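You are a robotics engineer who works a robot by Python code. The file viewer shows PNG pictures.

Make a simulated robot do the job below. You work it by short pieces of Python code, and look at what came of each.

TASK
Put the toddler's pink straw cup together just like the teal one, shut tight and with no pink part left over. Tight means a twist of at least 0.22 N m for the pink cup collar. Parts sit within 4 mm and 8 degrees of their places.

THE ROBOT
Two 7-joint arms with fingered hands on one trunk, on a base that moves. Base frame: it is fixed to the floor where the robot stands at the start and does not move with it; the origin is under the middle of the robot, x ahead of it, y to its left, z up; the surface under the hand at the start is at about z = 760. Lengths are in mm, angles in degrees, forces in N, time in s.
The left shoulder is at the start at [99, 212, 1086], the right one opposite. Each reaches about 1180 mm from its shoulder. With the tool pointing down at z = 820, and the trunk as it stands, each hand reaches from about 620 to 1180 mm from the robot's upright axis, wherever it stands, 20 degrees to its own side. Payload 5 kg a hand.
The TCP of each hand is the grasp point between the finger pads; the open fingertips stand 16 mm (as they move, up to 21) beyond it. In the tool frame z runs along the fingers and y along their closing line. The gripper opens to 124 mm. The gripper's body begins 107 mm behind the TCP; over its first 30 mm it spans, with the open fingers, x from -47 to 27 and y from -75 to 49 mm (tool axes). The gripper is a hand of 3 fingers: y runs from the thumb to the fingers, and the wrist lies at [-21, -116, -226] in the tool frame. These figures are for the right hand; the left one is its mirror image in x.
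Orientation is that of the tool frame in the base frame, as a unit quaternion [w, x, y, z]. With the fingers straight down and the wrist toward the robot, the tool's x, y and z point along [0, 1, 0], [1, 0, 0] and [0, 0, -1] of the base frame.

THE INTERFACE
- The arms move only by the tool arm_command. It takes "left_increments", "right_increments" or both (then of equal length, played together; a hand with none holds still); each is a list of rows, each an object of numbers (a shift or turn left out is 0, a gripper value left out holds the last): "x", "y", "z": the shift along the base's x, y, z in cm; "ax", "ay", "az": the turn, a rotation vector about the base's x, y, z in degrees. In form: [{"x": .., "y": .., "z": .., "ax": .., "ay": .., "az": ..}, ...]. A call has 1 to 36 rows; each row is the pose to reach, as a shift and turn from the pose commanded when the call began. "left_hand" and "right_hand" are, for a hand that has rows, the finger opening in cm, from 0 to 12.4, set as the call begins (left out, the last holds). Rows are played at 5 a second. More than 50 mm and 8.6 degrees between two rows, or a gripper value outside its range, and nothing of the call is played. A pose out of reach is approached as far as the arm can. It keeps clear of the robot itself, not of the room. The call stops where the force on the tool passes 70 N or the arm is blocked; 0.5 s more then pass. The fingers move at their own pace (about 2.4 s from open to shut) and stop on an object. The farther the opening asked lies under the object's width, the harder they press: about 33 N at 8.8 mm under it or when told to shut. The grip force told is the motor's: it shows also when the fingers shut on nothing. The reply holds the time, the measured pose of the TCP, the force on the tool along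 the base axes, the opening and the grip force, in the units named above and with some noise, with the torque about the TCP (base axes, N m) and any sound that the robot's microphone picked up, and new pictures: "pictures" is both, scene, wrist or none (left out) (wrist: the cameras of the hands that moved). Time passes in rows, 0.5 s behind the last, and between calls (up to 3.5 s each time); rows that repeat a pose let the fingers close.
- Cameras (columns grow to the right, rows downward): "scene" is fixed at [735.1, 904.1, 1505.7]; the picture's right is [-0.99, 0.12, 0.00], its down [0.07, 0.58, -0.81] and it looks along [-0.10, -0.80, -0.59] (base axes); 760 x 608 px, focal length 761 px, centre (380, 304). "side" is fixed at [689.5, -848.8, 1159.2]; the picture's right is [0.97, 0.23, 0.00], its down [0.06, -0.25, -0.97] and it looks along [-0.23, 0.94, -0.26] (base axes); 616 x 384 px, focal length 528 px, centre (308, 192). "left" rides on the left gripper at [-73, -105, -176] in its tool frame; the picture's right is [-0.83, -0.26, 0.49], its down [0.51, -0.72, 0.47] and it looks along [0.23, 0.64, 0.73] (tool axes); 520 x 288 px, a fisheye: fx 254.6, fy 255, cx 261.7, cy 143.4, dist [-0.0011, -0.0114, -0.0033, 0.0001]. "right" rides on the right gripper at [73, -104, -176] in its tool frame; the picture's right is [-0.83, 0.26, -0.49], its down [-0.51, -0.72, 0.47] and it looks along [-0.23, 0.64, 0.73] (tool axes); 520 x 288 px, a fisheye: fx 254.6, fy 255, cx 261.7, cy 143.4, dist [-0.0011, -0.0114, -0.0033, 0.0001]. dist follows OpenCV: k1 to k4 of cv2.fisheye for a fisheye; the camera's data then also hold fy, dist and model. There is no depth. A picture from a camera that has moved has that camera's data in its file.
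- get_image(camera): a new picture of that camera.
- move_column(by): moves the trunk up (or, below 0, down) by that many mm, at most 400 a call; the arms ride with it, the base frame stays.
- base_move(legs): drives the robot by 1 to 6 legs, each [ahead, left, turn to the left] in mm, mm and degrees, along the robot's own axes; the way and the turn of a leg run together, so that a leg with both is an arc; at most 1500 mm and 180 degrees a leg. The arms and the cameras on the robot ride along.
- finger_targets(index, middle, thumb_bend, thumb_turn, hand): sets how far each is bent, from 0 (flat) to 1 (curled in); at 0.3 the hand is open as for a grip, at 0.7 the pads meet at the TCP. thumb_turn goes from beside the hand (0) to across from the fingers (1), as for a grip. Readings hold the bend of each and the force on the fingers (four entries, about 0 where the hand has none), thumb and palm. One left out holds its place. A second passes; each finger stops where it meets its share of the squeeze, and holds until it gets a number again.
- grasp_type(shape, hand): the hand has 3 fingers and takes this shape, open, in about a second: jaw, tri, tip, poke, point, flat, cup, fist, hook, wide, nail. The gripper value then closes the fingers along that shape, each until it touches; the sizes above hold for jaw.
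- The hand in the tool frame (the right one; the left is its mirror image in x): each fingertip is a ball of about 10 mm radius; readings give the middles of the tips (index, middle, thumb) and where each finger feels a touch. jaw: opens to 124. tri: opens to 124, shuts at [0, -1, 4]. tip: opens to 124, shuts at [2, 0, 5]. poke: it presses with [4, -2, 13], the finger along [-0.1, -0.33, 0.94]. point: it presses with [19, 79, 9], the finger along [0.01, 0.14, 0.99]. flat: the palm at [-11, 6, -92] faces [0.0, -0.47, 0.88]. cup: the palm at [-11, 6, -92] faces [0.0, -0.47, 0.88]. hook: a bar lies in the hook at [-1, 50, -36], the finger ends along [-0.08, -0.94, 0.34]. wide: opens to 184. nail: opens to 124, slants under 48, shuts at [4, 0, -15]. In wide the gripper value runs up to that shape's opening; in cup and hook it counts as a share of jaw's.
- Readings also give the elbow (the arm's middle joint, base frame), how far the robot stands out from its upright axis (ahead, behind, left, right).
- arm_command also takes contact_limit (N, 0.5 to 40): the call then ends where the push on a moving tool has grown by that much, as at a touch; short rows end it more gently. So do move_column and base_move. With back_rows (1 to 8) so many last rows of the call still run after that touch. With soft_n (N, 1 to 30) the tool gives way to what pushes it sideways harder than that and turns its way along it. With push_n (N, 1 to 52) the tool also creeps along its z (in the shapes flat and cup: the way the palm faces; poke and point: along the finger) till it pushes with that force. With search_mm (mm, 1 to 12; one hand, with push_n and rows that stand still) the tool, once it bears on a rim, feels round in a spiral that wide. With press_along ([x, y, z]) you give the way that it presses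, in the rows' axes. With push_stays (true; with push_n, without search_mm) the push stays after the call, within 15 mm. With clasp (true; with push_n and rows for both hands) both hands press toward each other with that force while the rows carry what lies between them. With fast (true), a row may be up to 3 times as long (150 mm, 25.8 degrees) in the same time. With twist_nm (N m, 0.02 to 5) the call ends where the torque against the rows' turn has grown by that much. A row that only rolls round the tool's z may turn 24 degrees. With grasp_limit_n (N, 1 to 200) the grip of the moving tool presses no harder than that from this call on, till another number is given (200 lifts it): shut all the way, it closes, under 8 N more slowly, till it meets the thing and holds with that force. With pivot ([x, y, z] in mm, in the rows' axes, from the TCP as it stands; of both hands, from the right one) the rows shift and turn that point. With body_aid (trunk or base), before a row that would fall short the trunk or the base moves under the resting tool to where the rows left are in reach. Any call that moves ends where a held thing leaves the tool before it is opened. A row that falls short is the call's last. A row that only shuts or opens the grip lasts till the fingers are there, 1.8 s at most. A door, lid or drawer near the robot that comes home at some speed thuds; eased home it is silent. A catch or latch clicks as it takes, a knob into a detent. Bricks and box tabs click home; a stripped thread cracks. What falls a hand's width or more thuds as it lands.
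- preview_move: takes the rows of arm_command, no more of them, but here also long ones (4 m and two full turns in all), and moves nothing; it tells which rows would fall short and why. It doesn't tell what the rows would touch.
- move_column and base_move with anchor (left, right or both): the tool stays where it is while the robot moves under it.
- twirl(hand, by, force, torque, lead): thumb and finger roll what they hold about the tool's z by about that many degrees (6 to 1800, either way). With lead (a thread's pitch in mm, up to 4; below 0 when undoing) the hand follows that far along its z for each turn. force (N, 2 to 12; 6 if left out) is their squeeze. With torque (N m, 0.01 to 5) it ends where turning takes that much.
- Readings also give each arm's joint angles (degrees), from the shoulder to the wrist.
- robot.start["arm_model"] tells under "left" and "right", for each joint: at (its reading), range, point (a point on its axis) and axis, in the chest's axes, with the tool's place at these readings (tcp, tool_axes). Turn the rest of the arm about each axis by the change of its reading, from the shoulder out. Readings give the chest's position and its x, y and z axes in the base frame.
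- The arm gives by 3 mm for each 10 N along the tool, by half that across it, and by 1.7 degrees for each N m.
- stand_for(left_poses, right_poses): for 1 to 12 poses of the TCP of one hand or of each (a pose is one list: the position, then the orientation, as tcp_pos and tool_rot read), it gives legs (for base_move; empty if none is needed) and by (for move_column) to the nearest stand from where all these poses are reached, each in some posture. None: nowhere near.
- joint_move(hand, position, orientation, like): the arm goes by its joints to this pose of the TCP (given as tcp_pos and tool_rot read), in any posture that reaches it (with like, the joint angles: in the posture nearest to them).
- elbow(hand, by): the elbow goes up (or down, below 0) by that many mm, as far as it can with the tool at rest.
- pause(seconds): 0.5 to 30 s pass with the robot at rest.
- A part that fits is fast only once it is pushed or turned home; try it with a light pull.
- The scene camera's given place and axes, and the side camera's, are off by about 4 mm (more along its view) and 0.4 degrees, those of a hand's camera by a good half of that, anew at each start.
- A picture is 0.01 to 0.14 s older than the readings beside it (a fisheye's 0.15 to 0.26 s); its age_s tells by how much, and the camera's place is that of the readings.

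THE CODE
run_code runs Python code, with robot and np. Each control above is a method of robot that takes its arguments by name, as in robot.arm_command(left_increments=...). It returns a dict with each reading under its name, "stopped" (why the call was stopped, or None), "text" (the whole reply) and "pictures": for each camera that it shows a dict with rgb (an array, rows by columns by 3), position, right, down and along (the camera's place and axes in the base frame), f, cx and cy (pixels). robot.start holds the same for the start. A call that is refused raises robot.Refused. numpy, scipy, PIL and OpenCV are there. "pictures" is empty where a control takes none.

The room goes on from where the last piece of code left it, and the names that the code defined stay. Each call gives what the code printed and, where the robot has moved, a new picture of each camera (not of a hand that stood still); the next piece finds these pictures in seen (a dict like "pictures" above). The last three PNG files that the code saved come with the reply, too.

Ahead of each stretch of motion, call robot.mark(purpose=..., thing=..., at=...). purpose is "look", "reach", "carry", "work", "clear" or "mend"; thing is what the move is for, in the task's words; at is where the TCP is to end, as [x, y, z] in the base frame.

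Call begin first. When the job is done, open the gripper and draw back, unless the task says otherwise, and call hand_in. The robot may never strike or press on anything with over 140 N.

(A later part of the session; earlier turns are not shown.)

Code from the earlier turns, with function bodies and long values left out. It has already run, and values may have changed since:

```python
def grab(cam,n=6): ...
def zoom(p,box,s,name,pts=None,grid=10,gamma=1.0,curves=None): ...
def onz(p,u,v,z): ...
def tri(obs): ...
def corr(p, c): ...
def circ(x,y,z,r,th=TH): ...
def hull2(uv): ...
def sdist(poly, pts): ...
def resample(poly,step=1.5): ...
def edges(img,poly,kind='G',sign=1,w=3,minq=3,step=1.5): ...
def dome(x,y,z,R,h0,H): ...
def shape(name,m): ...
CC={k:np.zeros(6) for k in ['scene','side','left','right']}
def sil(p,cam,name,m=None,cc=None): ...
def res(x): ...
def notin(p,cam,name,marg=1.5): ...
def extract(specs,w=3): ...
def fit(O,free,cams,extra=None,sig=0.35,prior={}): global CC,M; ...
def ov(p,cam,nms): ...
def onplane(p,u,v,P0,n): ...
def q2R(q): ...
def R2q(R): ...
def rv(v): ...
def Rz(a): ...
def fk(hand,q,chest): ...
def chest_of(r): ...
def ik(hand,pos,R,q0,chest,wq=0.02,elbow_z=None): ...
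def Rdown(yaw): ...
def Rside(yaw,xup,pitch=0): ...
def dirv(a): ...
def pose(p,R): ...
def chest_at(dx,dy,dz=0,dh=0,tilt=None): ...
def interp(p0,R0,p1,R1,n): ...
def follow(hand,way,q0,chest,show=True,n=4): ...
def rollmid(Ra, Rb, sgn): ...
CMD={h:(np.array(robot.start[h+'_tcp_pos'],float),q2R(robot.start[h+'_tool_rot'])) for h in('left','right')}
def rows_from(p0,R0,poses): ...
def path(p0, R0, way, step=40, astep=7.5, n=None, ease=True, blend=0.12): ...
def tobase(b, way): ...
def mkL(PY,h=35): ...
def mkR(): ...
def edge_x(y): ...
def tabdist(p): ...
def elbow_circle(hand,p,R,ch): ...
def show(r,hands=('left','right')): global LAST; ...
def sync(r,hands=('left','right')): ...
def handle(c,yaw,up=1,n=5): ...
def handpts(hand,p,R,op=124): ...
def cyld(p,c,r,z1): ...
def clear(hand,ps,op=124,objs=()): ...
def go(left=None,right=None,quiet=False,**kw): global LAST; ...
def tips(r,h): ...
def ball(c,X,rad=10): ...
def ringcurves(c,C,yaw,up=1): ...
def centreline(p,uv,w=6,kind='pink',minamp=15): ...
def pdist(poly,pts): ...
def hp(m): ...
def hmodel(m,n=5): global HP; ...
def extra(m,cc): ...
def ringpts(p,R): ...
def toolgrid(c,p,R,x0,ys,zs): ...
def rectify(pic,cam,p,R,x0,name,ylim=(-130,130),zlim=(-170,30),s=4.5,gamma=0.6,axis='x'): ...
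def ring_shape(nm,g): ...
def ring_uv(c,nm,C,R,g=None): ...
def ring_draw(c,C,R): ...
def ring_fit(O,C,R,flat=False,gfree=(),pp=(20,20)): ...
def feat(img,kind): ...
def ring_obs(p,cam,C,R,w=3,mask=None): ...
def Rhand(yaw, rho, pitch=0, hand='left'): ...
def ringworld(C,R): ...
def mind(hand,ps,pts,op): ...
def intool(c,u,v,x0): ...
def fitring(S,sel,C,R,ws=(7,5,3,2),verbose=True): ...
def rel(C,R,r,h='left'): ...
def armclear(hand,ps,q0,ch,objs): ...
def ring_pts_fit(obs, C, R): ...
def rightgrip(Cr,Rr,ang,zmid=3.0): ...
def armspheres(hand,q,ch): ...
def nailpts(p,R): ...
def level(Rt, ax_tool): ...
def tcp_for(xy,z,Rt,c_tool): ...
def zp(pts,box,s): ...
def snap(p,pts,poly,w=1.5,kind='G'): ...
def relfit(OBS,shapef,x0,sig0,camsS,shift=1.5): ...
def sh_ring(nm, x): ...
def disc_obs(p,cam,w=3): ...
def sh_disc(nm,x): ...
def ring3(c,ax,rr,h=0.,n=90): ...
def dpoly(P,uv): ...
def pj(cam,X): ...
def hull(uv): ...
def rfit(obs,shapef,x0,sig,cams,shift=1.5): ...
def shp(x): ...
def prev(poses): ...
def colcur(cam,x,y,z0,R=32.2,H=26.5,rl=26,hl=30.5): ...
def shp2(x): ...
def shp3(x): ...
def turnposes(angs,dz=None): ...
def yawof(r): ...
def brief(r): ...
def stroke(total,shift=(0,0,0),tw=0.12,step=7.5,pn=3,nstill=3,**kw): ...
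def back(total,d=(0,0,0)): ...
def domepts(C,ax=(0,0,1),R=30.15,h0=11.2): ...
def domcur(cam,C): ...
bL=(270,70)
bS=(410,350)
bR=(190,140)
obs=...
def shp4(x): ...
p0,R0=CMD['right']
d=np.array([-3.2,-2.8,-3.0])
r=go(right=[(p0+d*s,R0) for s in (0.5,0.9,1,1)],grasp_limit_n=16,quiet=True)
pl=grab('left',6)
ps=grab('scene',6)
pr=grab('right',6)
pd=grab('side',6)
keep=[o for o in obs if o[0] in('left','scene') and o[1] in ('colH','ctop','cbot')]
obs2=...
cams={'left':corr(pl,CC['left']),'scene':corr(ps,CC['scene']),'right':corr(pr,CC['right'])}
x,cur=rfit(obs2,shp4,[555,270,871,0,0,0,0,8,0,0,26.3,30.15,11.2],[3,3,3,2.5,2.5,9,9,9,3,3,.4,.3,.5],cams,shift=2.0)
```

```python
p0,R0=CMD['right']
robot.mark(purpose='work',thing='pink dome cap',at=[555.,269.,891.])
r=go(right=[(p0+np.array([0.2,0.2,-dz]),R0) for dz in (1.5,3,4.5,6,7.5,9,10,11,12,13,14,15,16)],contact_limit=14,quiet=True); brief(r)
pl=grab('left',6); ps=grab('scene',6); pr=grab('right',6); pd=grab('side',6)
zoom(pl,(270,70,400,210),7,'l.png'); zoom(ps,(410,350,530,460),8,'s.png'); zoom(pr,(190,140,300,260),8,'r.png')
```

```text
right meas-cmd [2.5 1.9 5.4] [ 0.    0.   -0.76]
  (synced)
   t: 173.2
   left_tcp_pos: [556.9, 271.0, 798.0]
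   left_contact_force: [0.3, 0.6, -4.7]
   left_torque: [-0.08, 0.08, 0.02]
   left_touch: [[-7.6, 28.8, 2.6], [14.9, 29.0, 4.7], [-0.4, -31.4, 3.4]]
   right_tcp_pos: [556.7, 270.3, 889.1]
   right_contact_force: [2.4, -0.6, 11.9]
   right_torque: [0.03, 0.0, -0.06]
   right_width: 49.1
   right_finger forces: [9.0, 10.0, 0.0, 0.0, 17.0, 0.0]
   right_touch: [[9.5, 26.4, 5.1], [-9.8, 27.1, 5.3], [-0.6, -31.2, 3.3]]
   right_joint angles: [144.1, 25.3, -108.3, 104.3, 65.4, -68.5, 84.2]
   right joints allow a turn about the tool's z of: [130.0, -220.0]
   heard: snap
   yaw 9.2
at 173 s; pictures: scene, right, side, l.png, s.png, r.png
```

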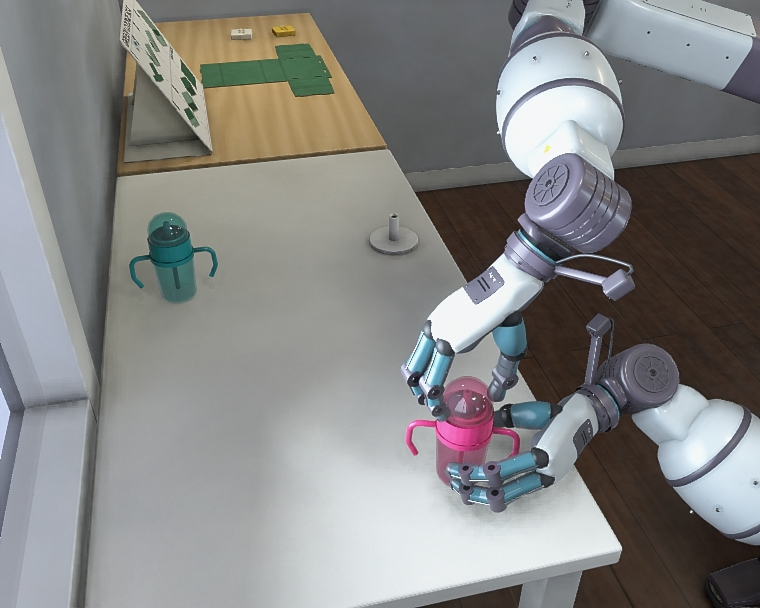

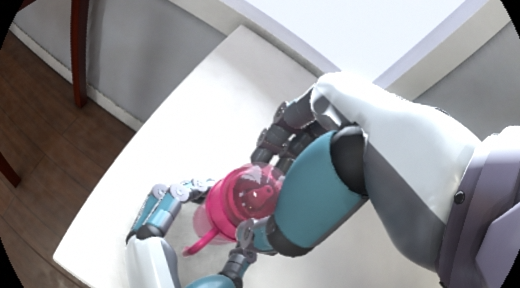

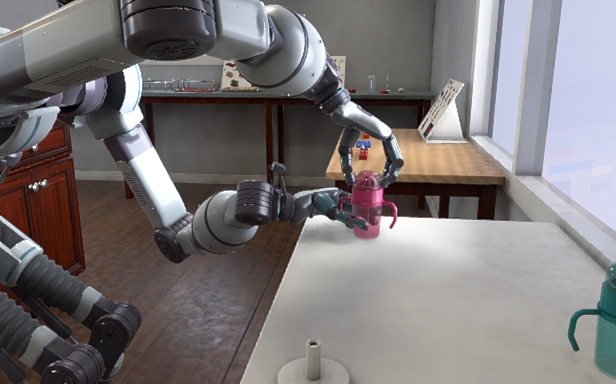

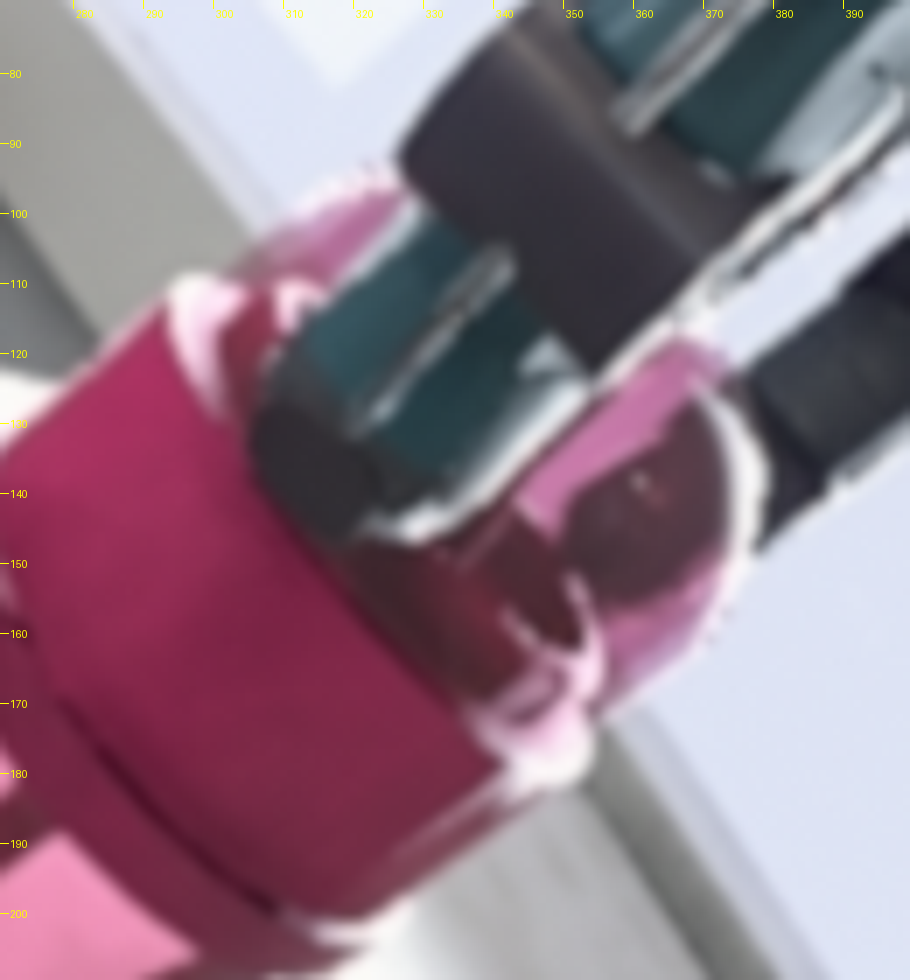

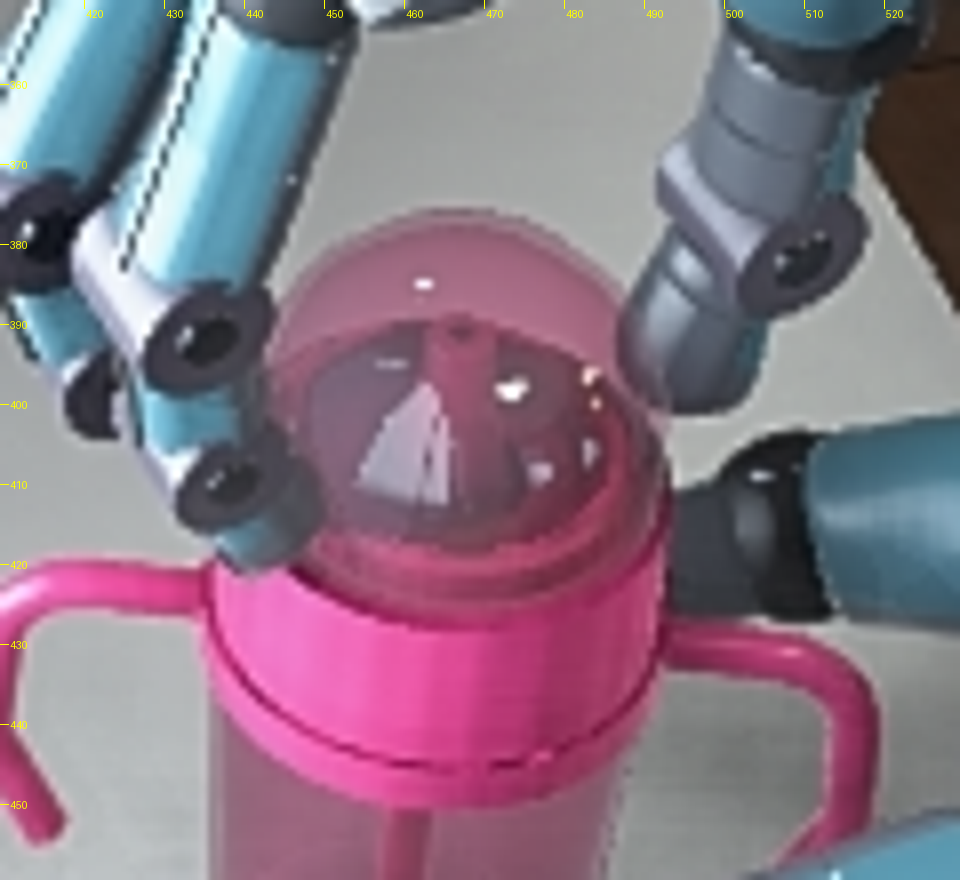

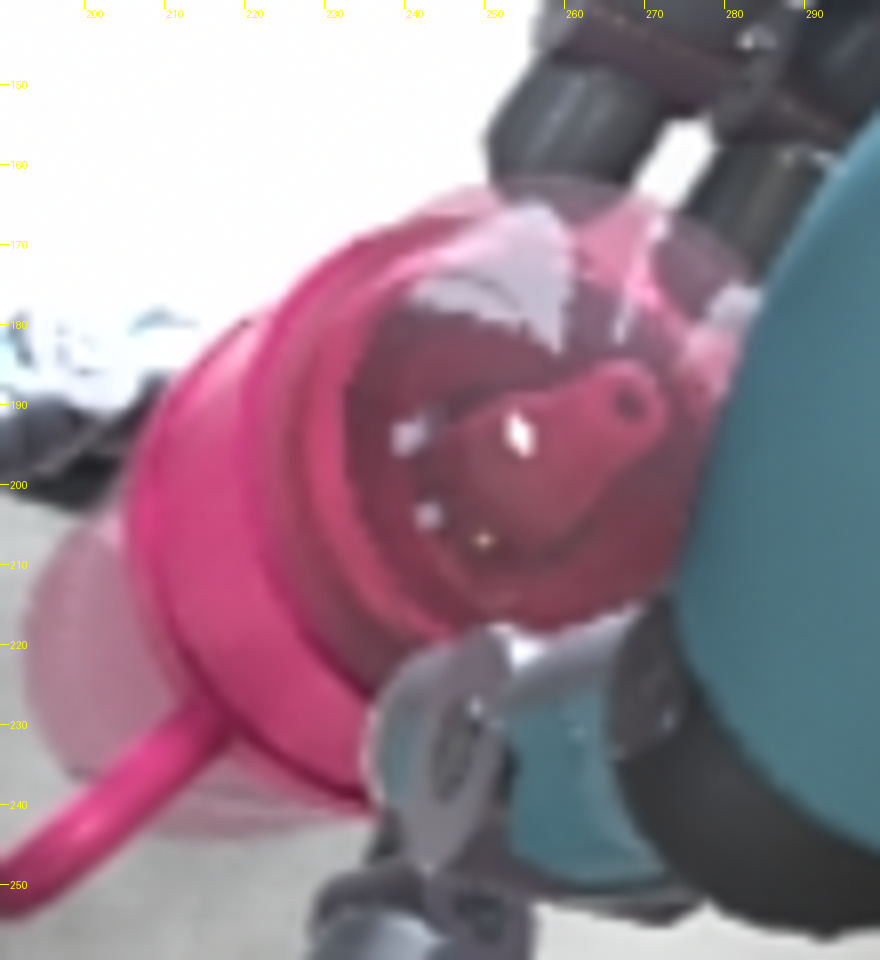

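```python
p0,R0=CMD['right']
r=go(right=[(p0+np.array([0,0,dz]),R0) for dz in (3,5.5,7,8,8.5,8.5,8.5)],quiet=True); brief(r)
pl=grab('left',6); ps=grab('scene',6)
zoom(pl,(270,70,400,210),7,'l.png'); zoom(ps,(410,350,530,460),8,'s.png')
```

```text
right meas-cmd [-1.4 -0.7 -5.4] [0. 0. 0.]
  (synced)
   t: 174.7
   left_tcp_pos: [557.0, 271.0, 798.4]
   left_contact_force: [-1.2, -1.3, -0.3]
   left_mean force: [-1.71, -0.58, -0.31]
   left_torque: [-0.03, 0.05, 0.02]
   left_touch: [[-8.2, 28.8, 3.1], [15.0, 28.7, 5.1], [0.4, -31.7, 3.0]]
   right_tcp_pos: [555.3, 269.6, 892.2]
   right_contact_force: [1.2, -0.2, -0.2]
   right_mean force: [1.57, 0.69, -0.89]
   right_torque: [0.0, -0.21, -0.01]
   right_width: 48.4
   right_finger forces: [8.8, 8.7, 0.0, 0.1, 15.4, 0.0]
   right_touch: [[10.8, 27.6, 4.9], [-10.2, 26.4, 5.0], [0.2, -31.1, 4.1]]
   right_joint angles: [144.2, 25.4, -108.1, 104.5, 65.5, -68.8, 84.1]
   right joints allow a turn about the tool's z of: [130.0, -220.0]
   yaw 9.2
at 175 s; pictures: scene, side, l.png, s.png
```

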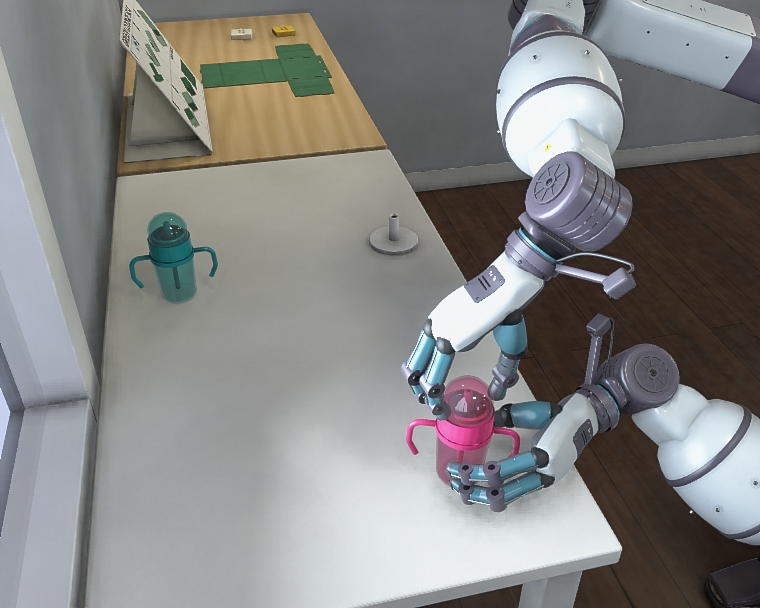

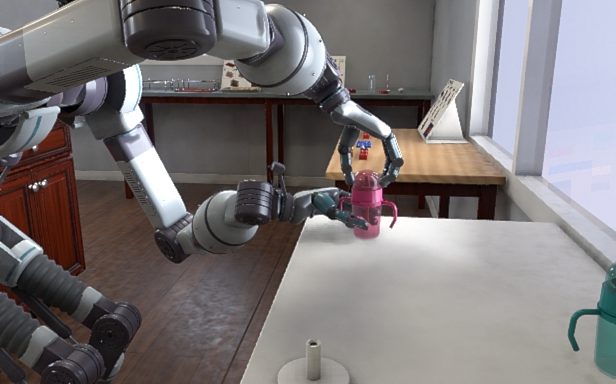

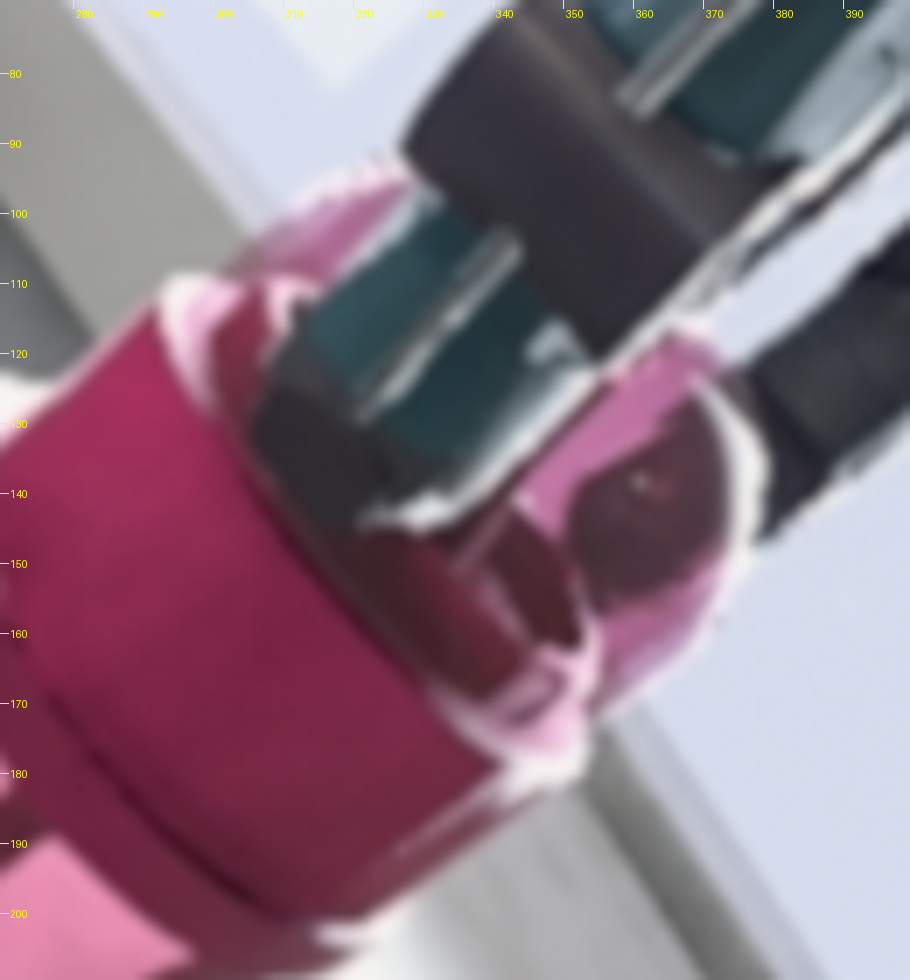

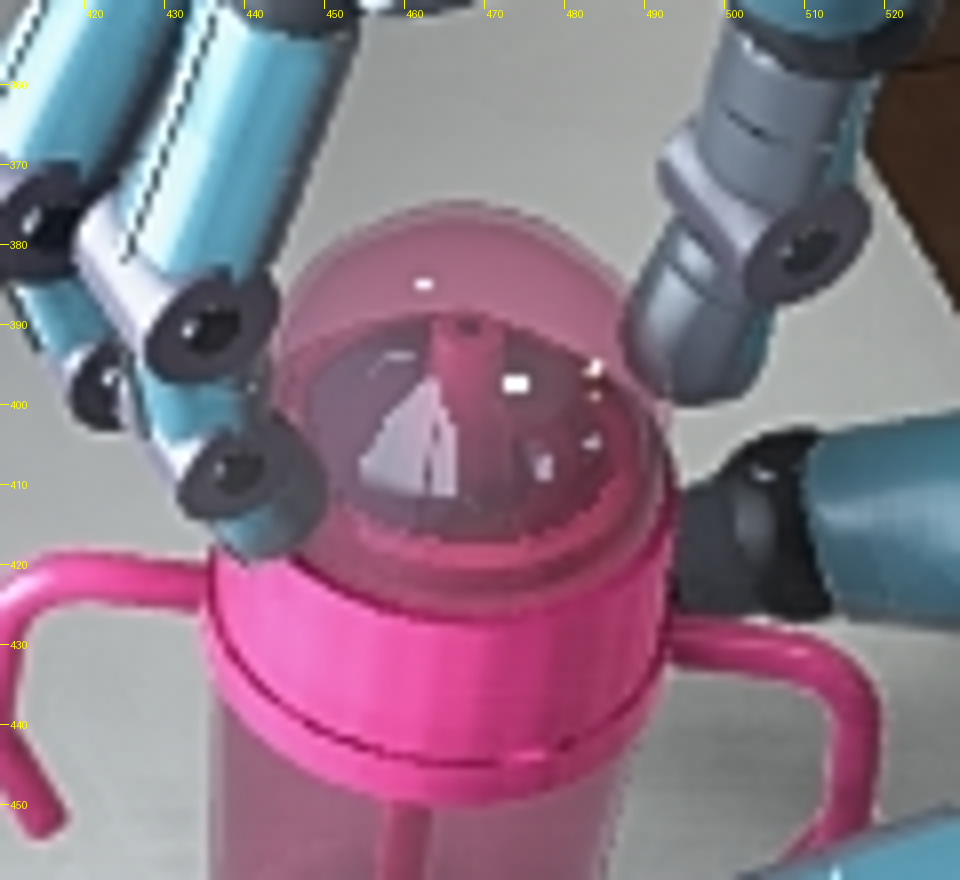

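```python
p0,R0=CMD['right']
up=[(p0+np.array([0,0,dz]),R0) for dz in (-0.5,-0.5,2,10,26,46)]
tgt=p0+np.array([0,-150,100.])
rest=path(up[-1][0],R0,[(p0+np.array([0,-15,78]),R0),(tgt,R0)],step=36)
poses=up+rest
print(np.round([p for p,_ in poses],0))
robot.mark(purpose='clear',thing='pink dome cap',at=[float(v) for v in tgt])
r=go(right=poses,right_hand=8.4,quiet=True); brief(r)
pl=grab('left',6); ps=grab('scene',6); pd=grab('side',6)
zoom(pl,(220,60,400,240),5,'l.png'); zoom(ps,(395,355,555,520),6,'s.png'); zoom(pd,(300,150,415,250),8,'d.png')
```

```text
[[555. 270. 892.]
 [555. 270. 892.]
 [555. 270. 894.]
 [555. 270. 902.]
 [555. 270. 918.]
 [555. 270. 938.]
 [555. 263. 952.]
 [555. 242. 972.]
 [555. 212. 977.]
 [555. 181. 982.]
 [555. 151. 987.]
 [555. 130. 990.]
 [555. 120. 992.]]
right meas-cmd [ 0.  -1.5 -0.5] [0.   0.   0.09]
   t: 179.0
   left_tcp_pos: [557.2, 270.9, 798.3]
   left_contact_force: [0.1, 0.2, -0.8]
   left_torque: [0.01, 0.03, -0.02]
   left_touch: [[-8.4, 29.2, 3.2], [15.2, 28.6, 5.2], [-0.7, -32.1, 3.3]]
   right_tcp_pos: [555.3, 118.1, 991.7]
   right_contact_force: [0.0, 0.2, 0.3]
   right_torque: [-0.03, -0.01, -0.01]
   right_width: 84.0
   right_finger forces: [0.0, 0.0, 0.1, 0.0, 0.0, 0.0]
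   right_joint angles: [152.4, 43.2, -105.7, 111.4, 74.0, -70.3, 69.6]
   right joints allow a turn about the tool's z of: [140.0, -210.0]
   yaw 9.3
at 179 s; pictures: scene, right, side, l.png, s.png, d.png
```

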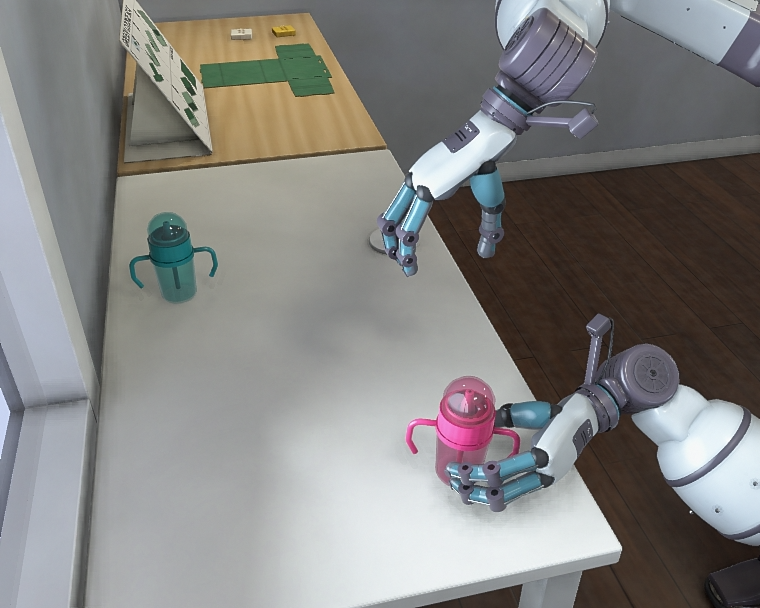

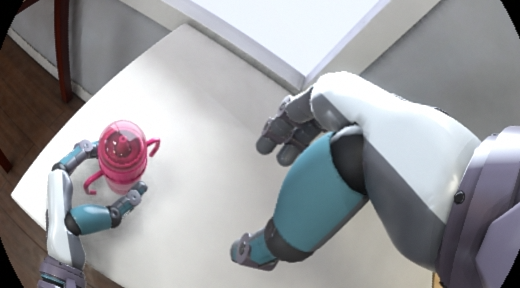

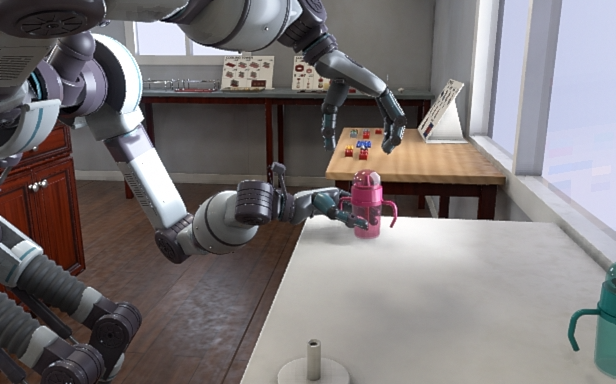

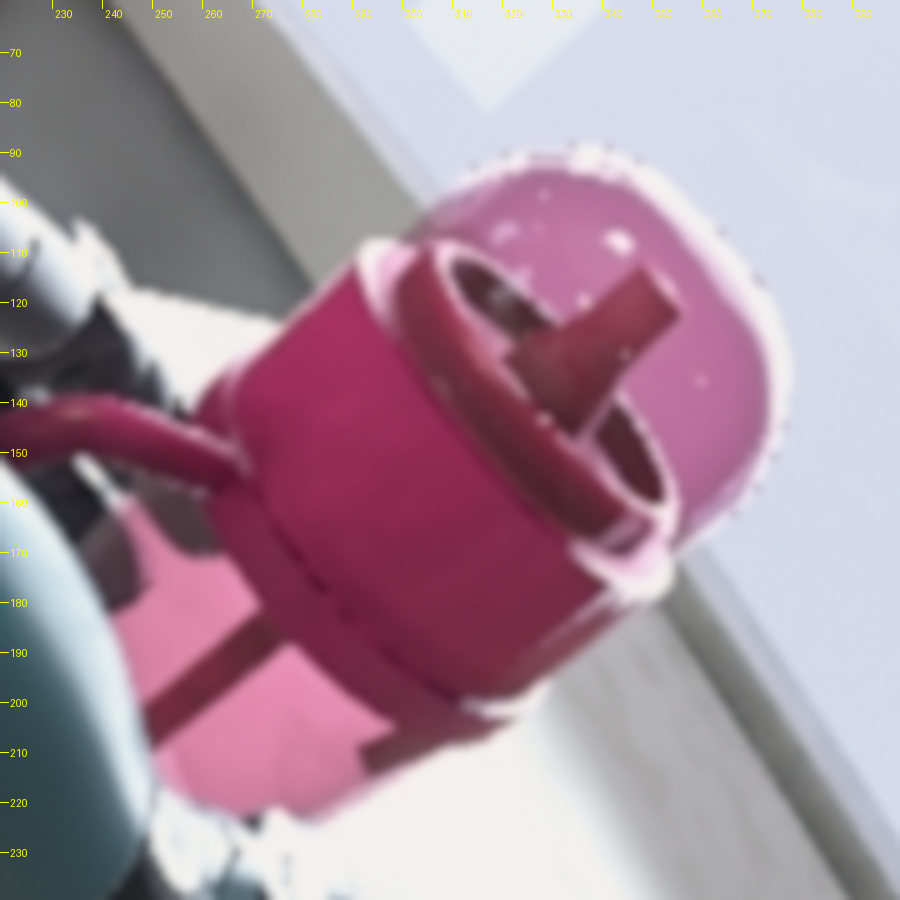

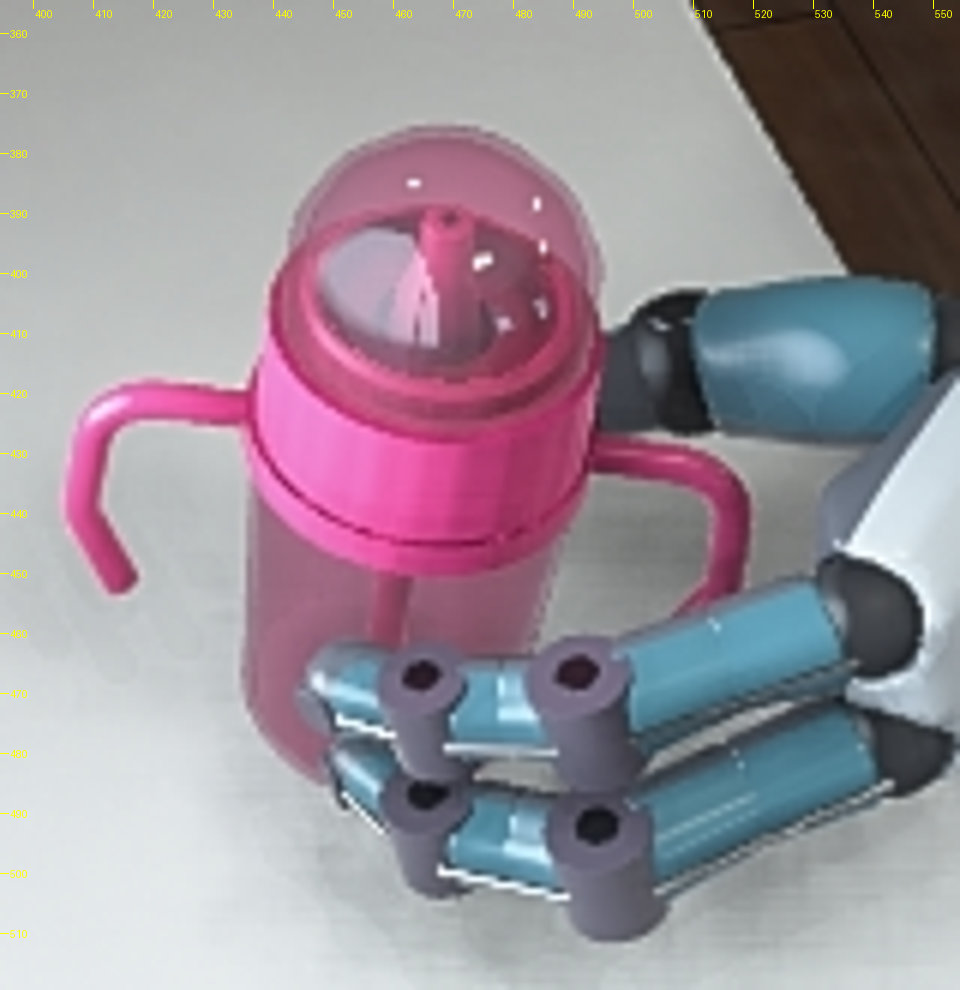

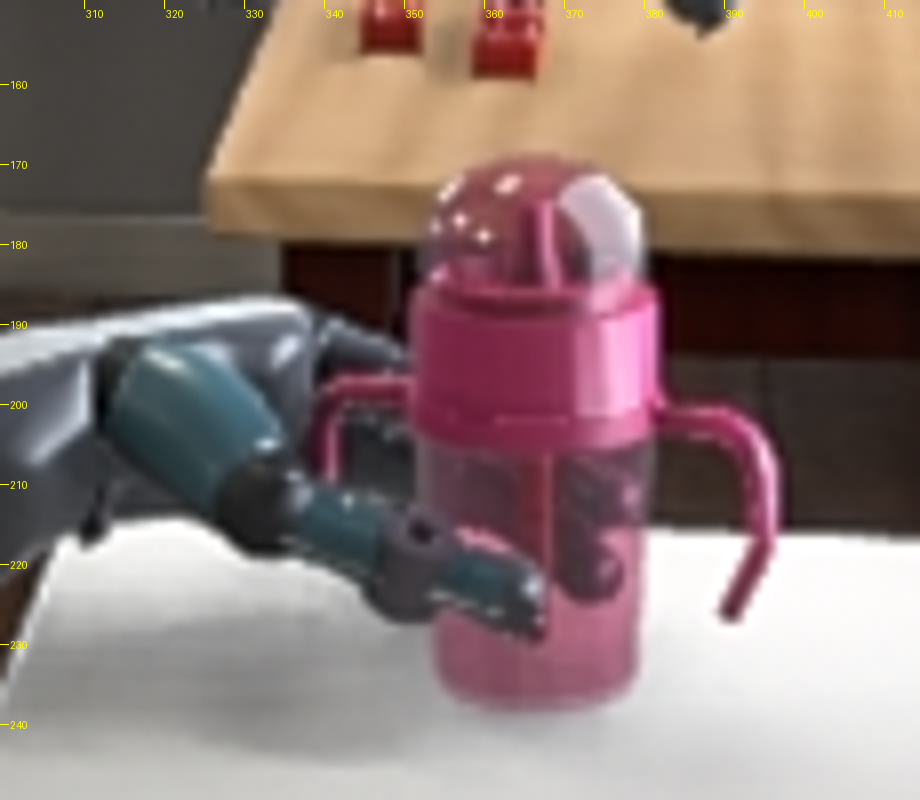

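```python
p0,R0=CMD['left']; zt=R0[:,2]
dn=np.array([0,0,-1.0])
poses=[(p0+dn,R0)]*4+[(p0+dn*max(0,1-s/20)-zt*s+np.array([0,0,max(0,s-70)*0.35]),R0) for s in (3,10,24,44,68,92,114,130,138,140)]
print(np.round([p for p,_ in poses],0))
robot.mark(purpose='clear',thing='pink straw cup',at=[float(v) for v in poses[-1][0]])
r=go(left=poses,left_hand=10.4,quiet=True); brief(r)
pl=grab('left',6); ps=grab('scene',8); pd=grab('side',8); pr=grab('right',6)
zoom(ps,(395,355,555,520),6,'s.png'); zoom(ps,(115,195,235,315),8,'t.png'); zoom(pd,(320,155,415,250),9,'d.png')
```

```text
[[558. 271. 799.]
 [558. 271. 799.]
 [558. 271. 799.]
 [558. 271. 799.]
 [556. 272. 800.]
 [549. 273. 802.]
 [536. 276. 807.]
 [517. 280. 812.]
 [494. 285. 818.]
 [471. 290. 832.]
 [451. 294. 845.]
 [436. 298. 855.]
 [428. 299. 860.]
 [426. 300. 861.]]
left meas-cmd [-2.   1.  -2.7] [ 0.14 -0.05 -1.21]
   t: 182.1
   left_tcp_pos: [424.1, 300.6, 858.3]
   left_contact_force: [0.2, -0.3, -0.6]
   left_torque: [0.01, 0.0, 0.01]
   right_tcp_pos: [555.4, 120.5, 991.8]
   right_contact_force: [0.9, -0.2, -0.1]
   right_torque: [-0.01, 0.0, -0.01]
   right_width: 84.0
   right_finger forces: [0.0, 0.0, 0.0, 0.0, 0.0, 0.0]
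   right_joint angles: [152.2, 43.1, -105.8, 111.3, 73.9, -70.2, 69.8]
   yaw 9.3
at 182 s; pictures: scene, left, side, s.png, t.png, d.png
```

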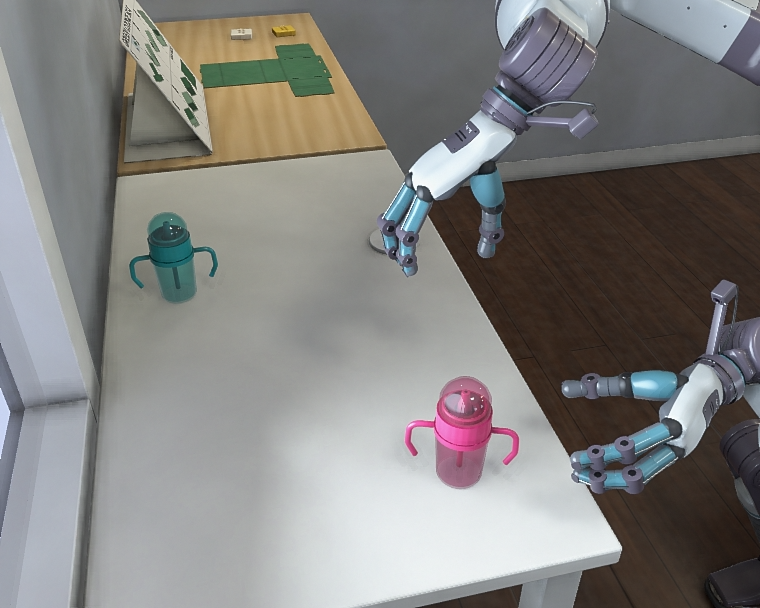

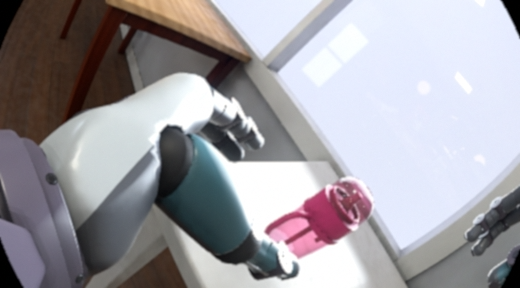

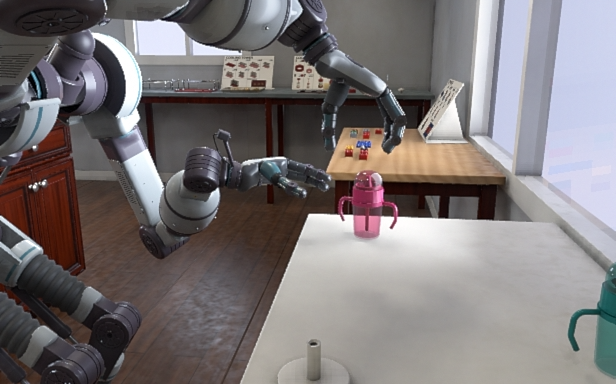

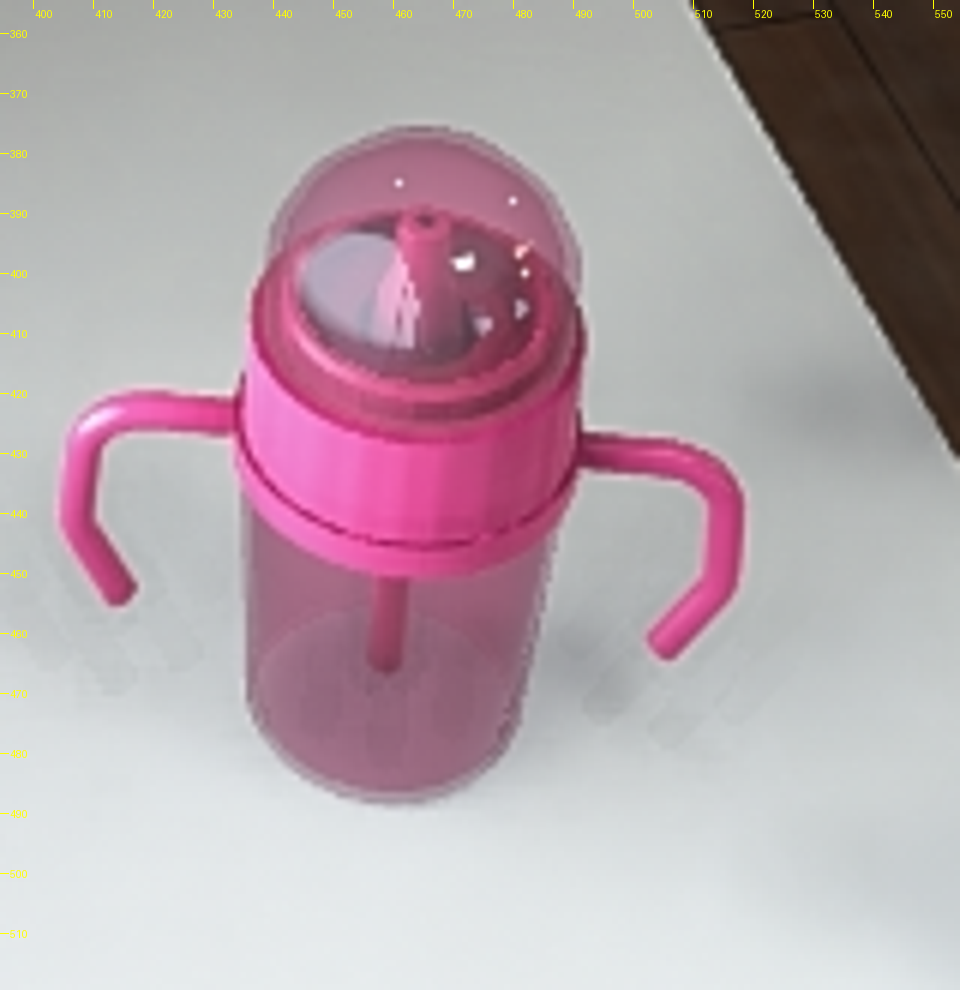

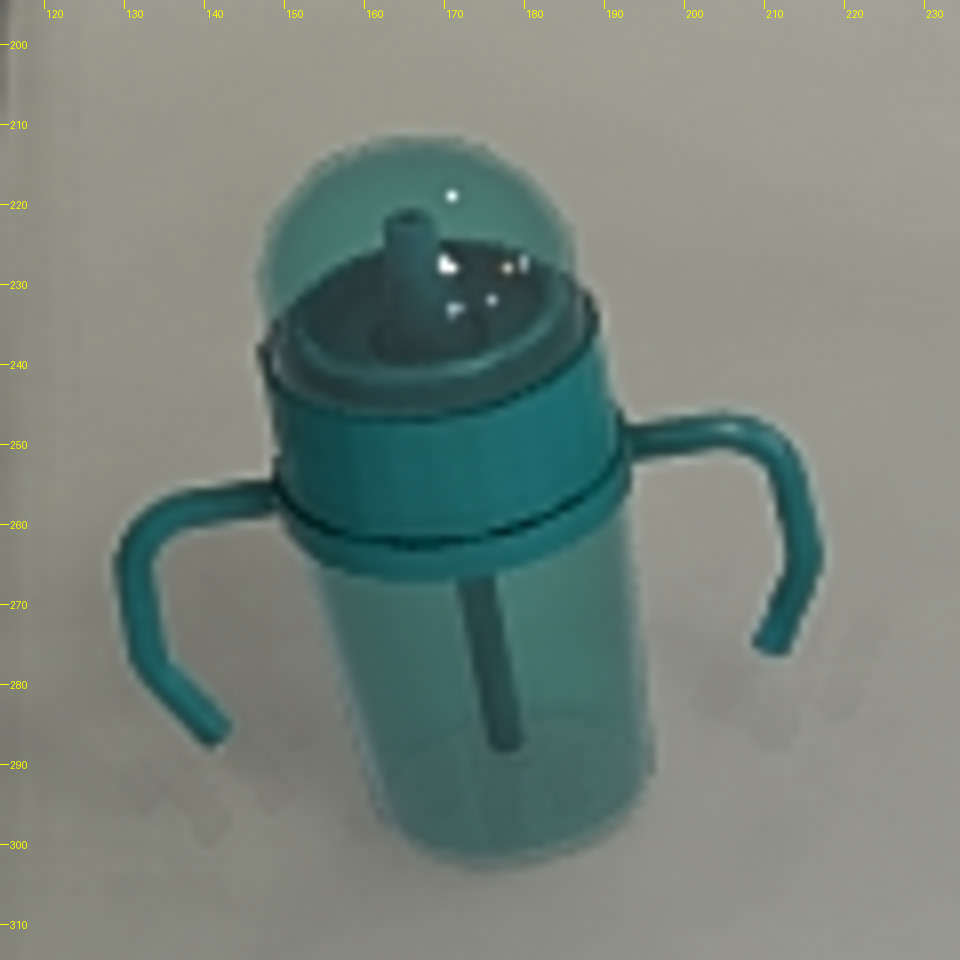

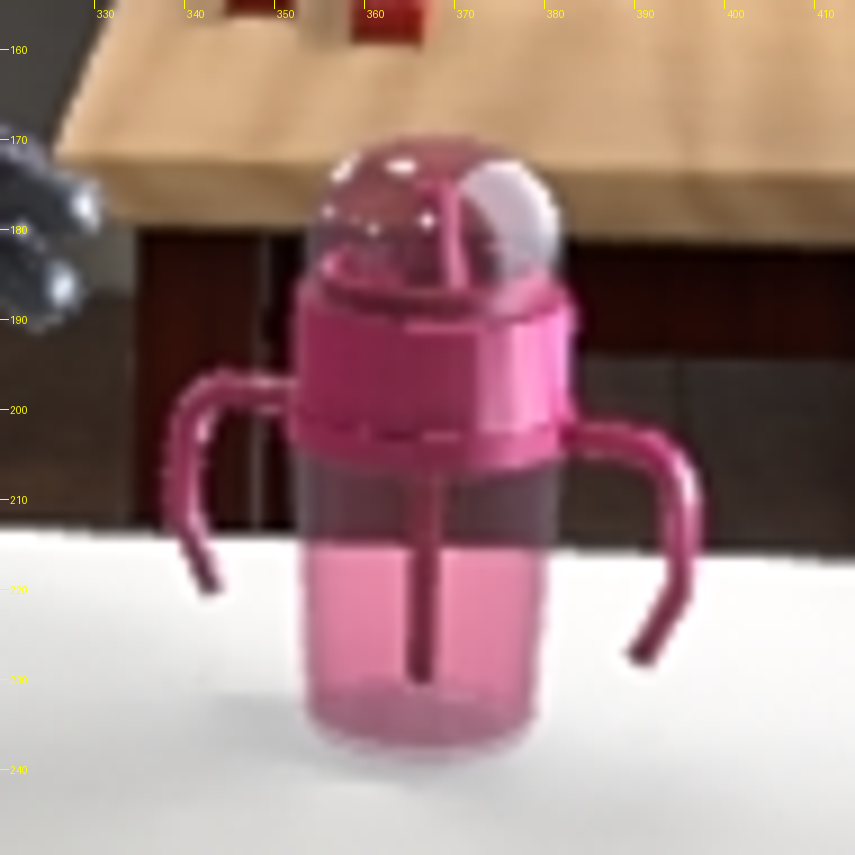

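```python
cs=corr(ps,CC['scene'])
def shp5(x):
    B=np.array([x[0],x[1],760.]); up=[0,0,1]
    return {'base':ring3(B,up,27.8),'rbot':ring3(B,up,35.5,x[2]),'cbot':ring3(B,up,32.25,x[3]),'ctop':ring3(B,up,32.25,x[4]),'domH':domepts(B+[0,0,x[5]]),'sp':ring3(B,up,4.6,x[6])}
bP=(395,355); bT=(115,195)
oP=[('scene','base',zp([(250,710),(290,765),(345,797),(400,805),(460,790),(510,745)],bP,6)),
 ('scene','rbot',zp([(242,490),(290,540),(350,570),(420,577),(490,565),(550,520)],bP,6)),
 ('scene','cbot',zp([(245,450),(290,505),(360,538),(430,546),(500,530),(560,485)],bP,6)),
 ('scene','ctop',zp([(253,335),(290,395),(350,430),(425,442),(500,428),(560,390),(586,335)],bP,6)),
 ('scene','domH',zp([(270,240),(295,185),(350,140),(420,124),(490,138),(550,190),(580,260)],bP,6)),
 ('scene','sp',zp([(400,222),(424,207),(450,222),(425,240)],bP,6))]
oT=[('scene','base',zp([(380,800),(420,850),(490,870),(570,858),(630,815),(655,750)],bT,8)),
 ('scene','rbot',zp([(290,535),(340,568),(420,581),(510,570),(590,530),(630,485)],bT,8)),
 ('scene','cbot',zp([(280,495),(330,530),(410,545),(490,535),(570,498),(612,455)],bT,8)),
 ('scene','ctop',zp([(262,365),(310,408),(390,423),(480,412),(555,375),(597,325)],bT,8)),
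 ('scene','domH',zp([(257,275),(275,210),(330,158),(420,134),(500,152),(555,205),(577,260)],bT,8)),
 ('scene','sp',zp([(385,222),(410,207),(437,222),(411,236)],bT,8))]
for nm,o,xy in (('pink',oP,(557,271)),('teal',oT,(938,-168))):
    print(nm); x,cur=rfit(o,shp5,[*xy,77,84,110,110,137],[20,20,9,9,9,9,9],{'scene':cs},shift=0.05)
from scipy import ndimage as ndi
for nm,p in (('scene',ps),('side',pd),('right',pr)):
    a_=p['rgb'].astype(float); m=(a_[...,0]>a_[...,1]+45)&(a_[...,2]>a_[...,1]+12)
    lab,n=ndi.label(ndi.binary_dilation(m,iterations=2))
    print(nm,[(s[1].start,s[0].start,s[1].stop,s[0].stop) for s in ndi.find_objects(lab)])
```

```text
pink
x [557.13 268.19  75.75  80.69 109.4  110.11 135.79   0.    -0.  ]
sd [0.24 0.45 0.71 0.69 0.7  0.63 0.68] rms 0.3689725637557061
teal
x [ 940.57 -167.34   75.9    82.14  110.19  110.48  135.83    0.     -0.  ]
sd [0.33 1.1  0.89 0.89 0.84 0.87 0.94] rms 0.3717408487164627
scene [(402, 377, 521, 488)]
side [(336, 172, 401, 239)]
right [(82, 123, 162, 196)]
at 182 s; pictures: none, as the robot has not moved
```

Request:
hand_in()

```text
Handed in.
```

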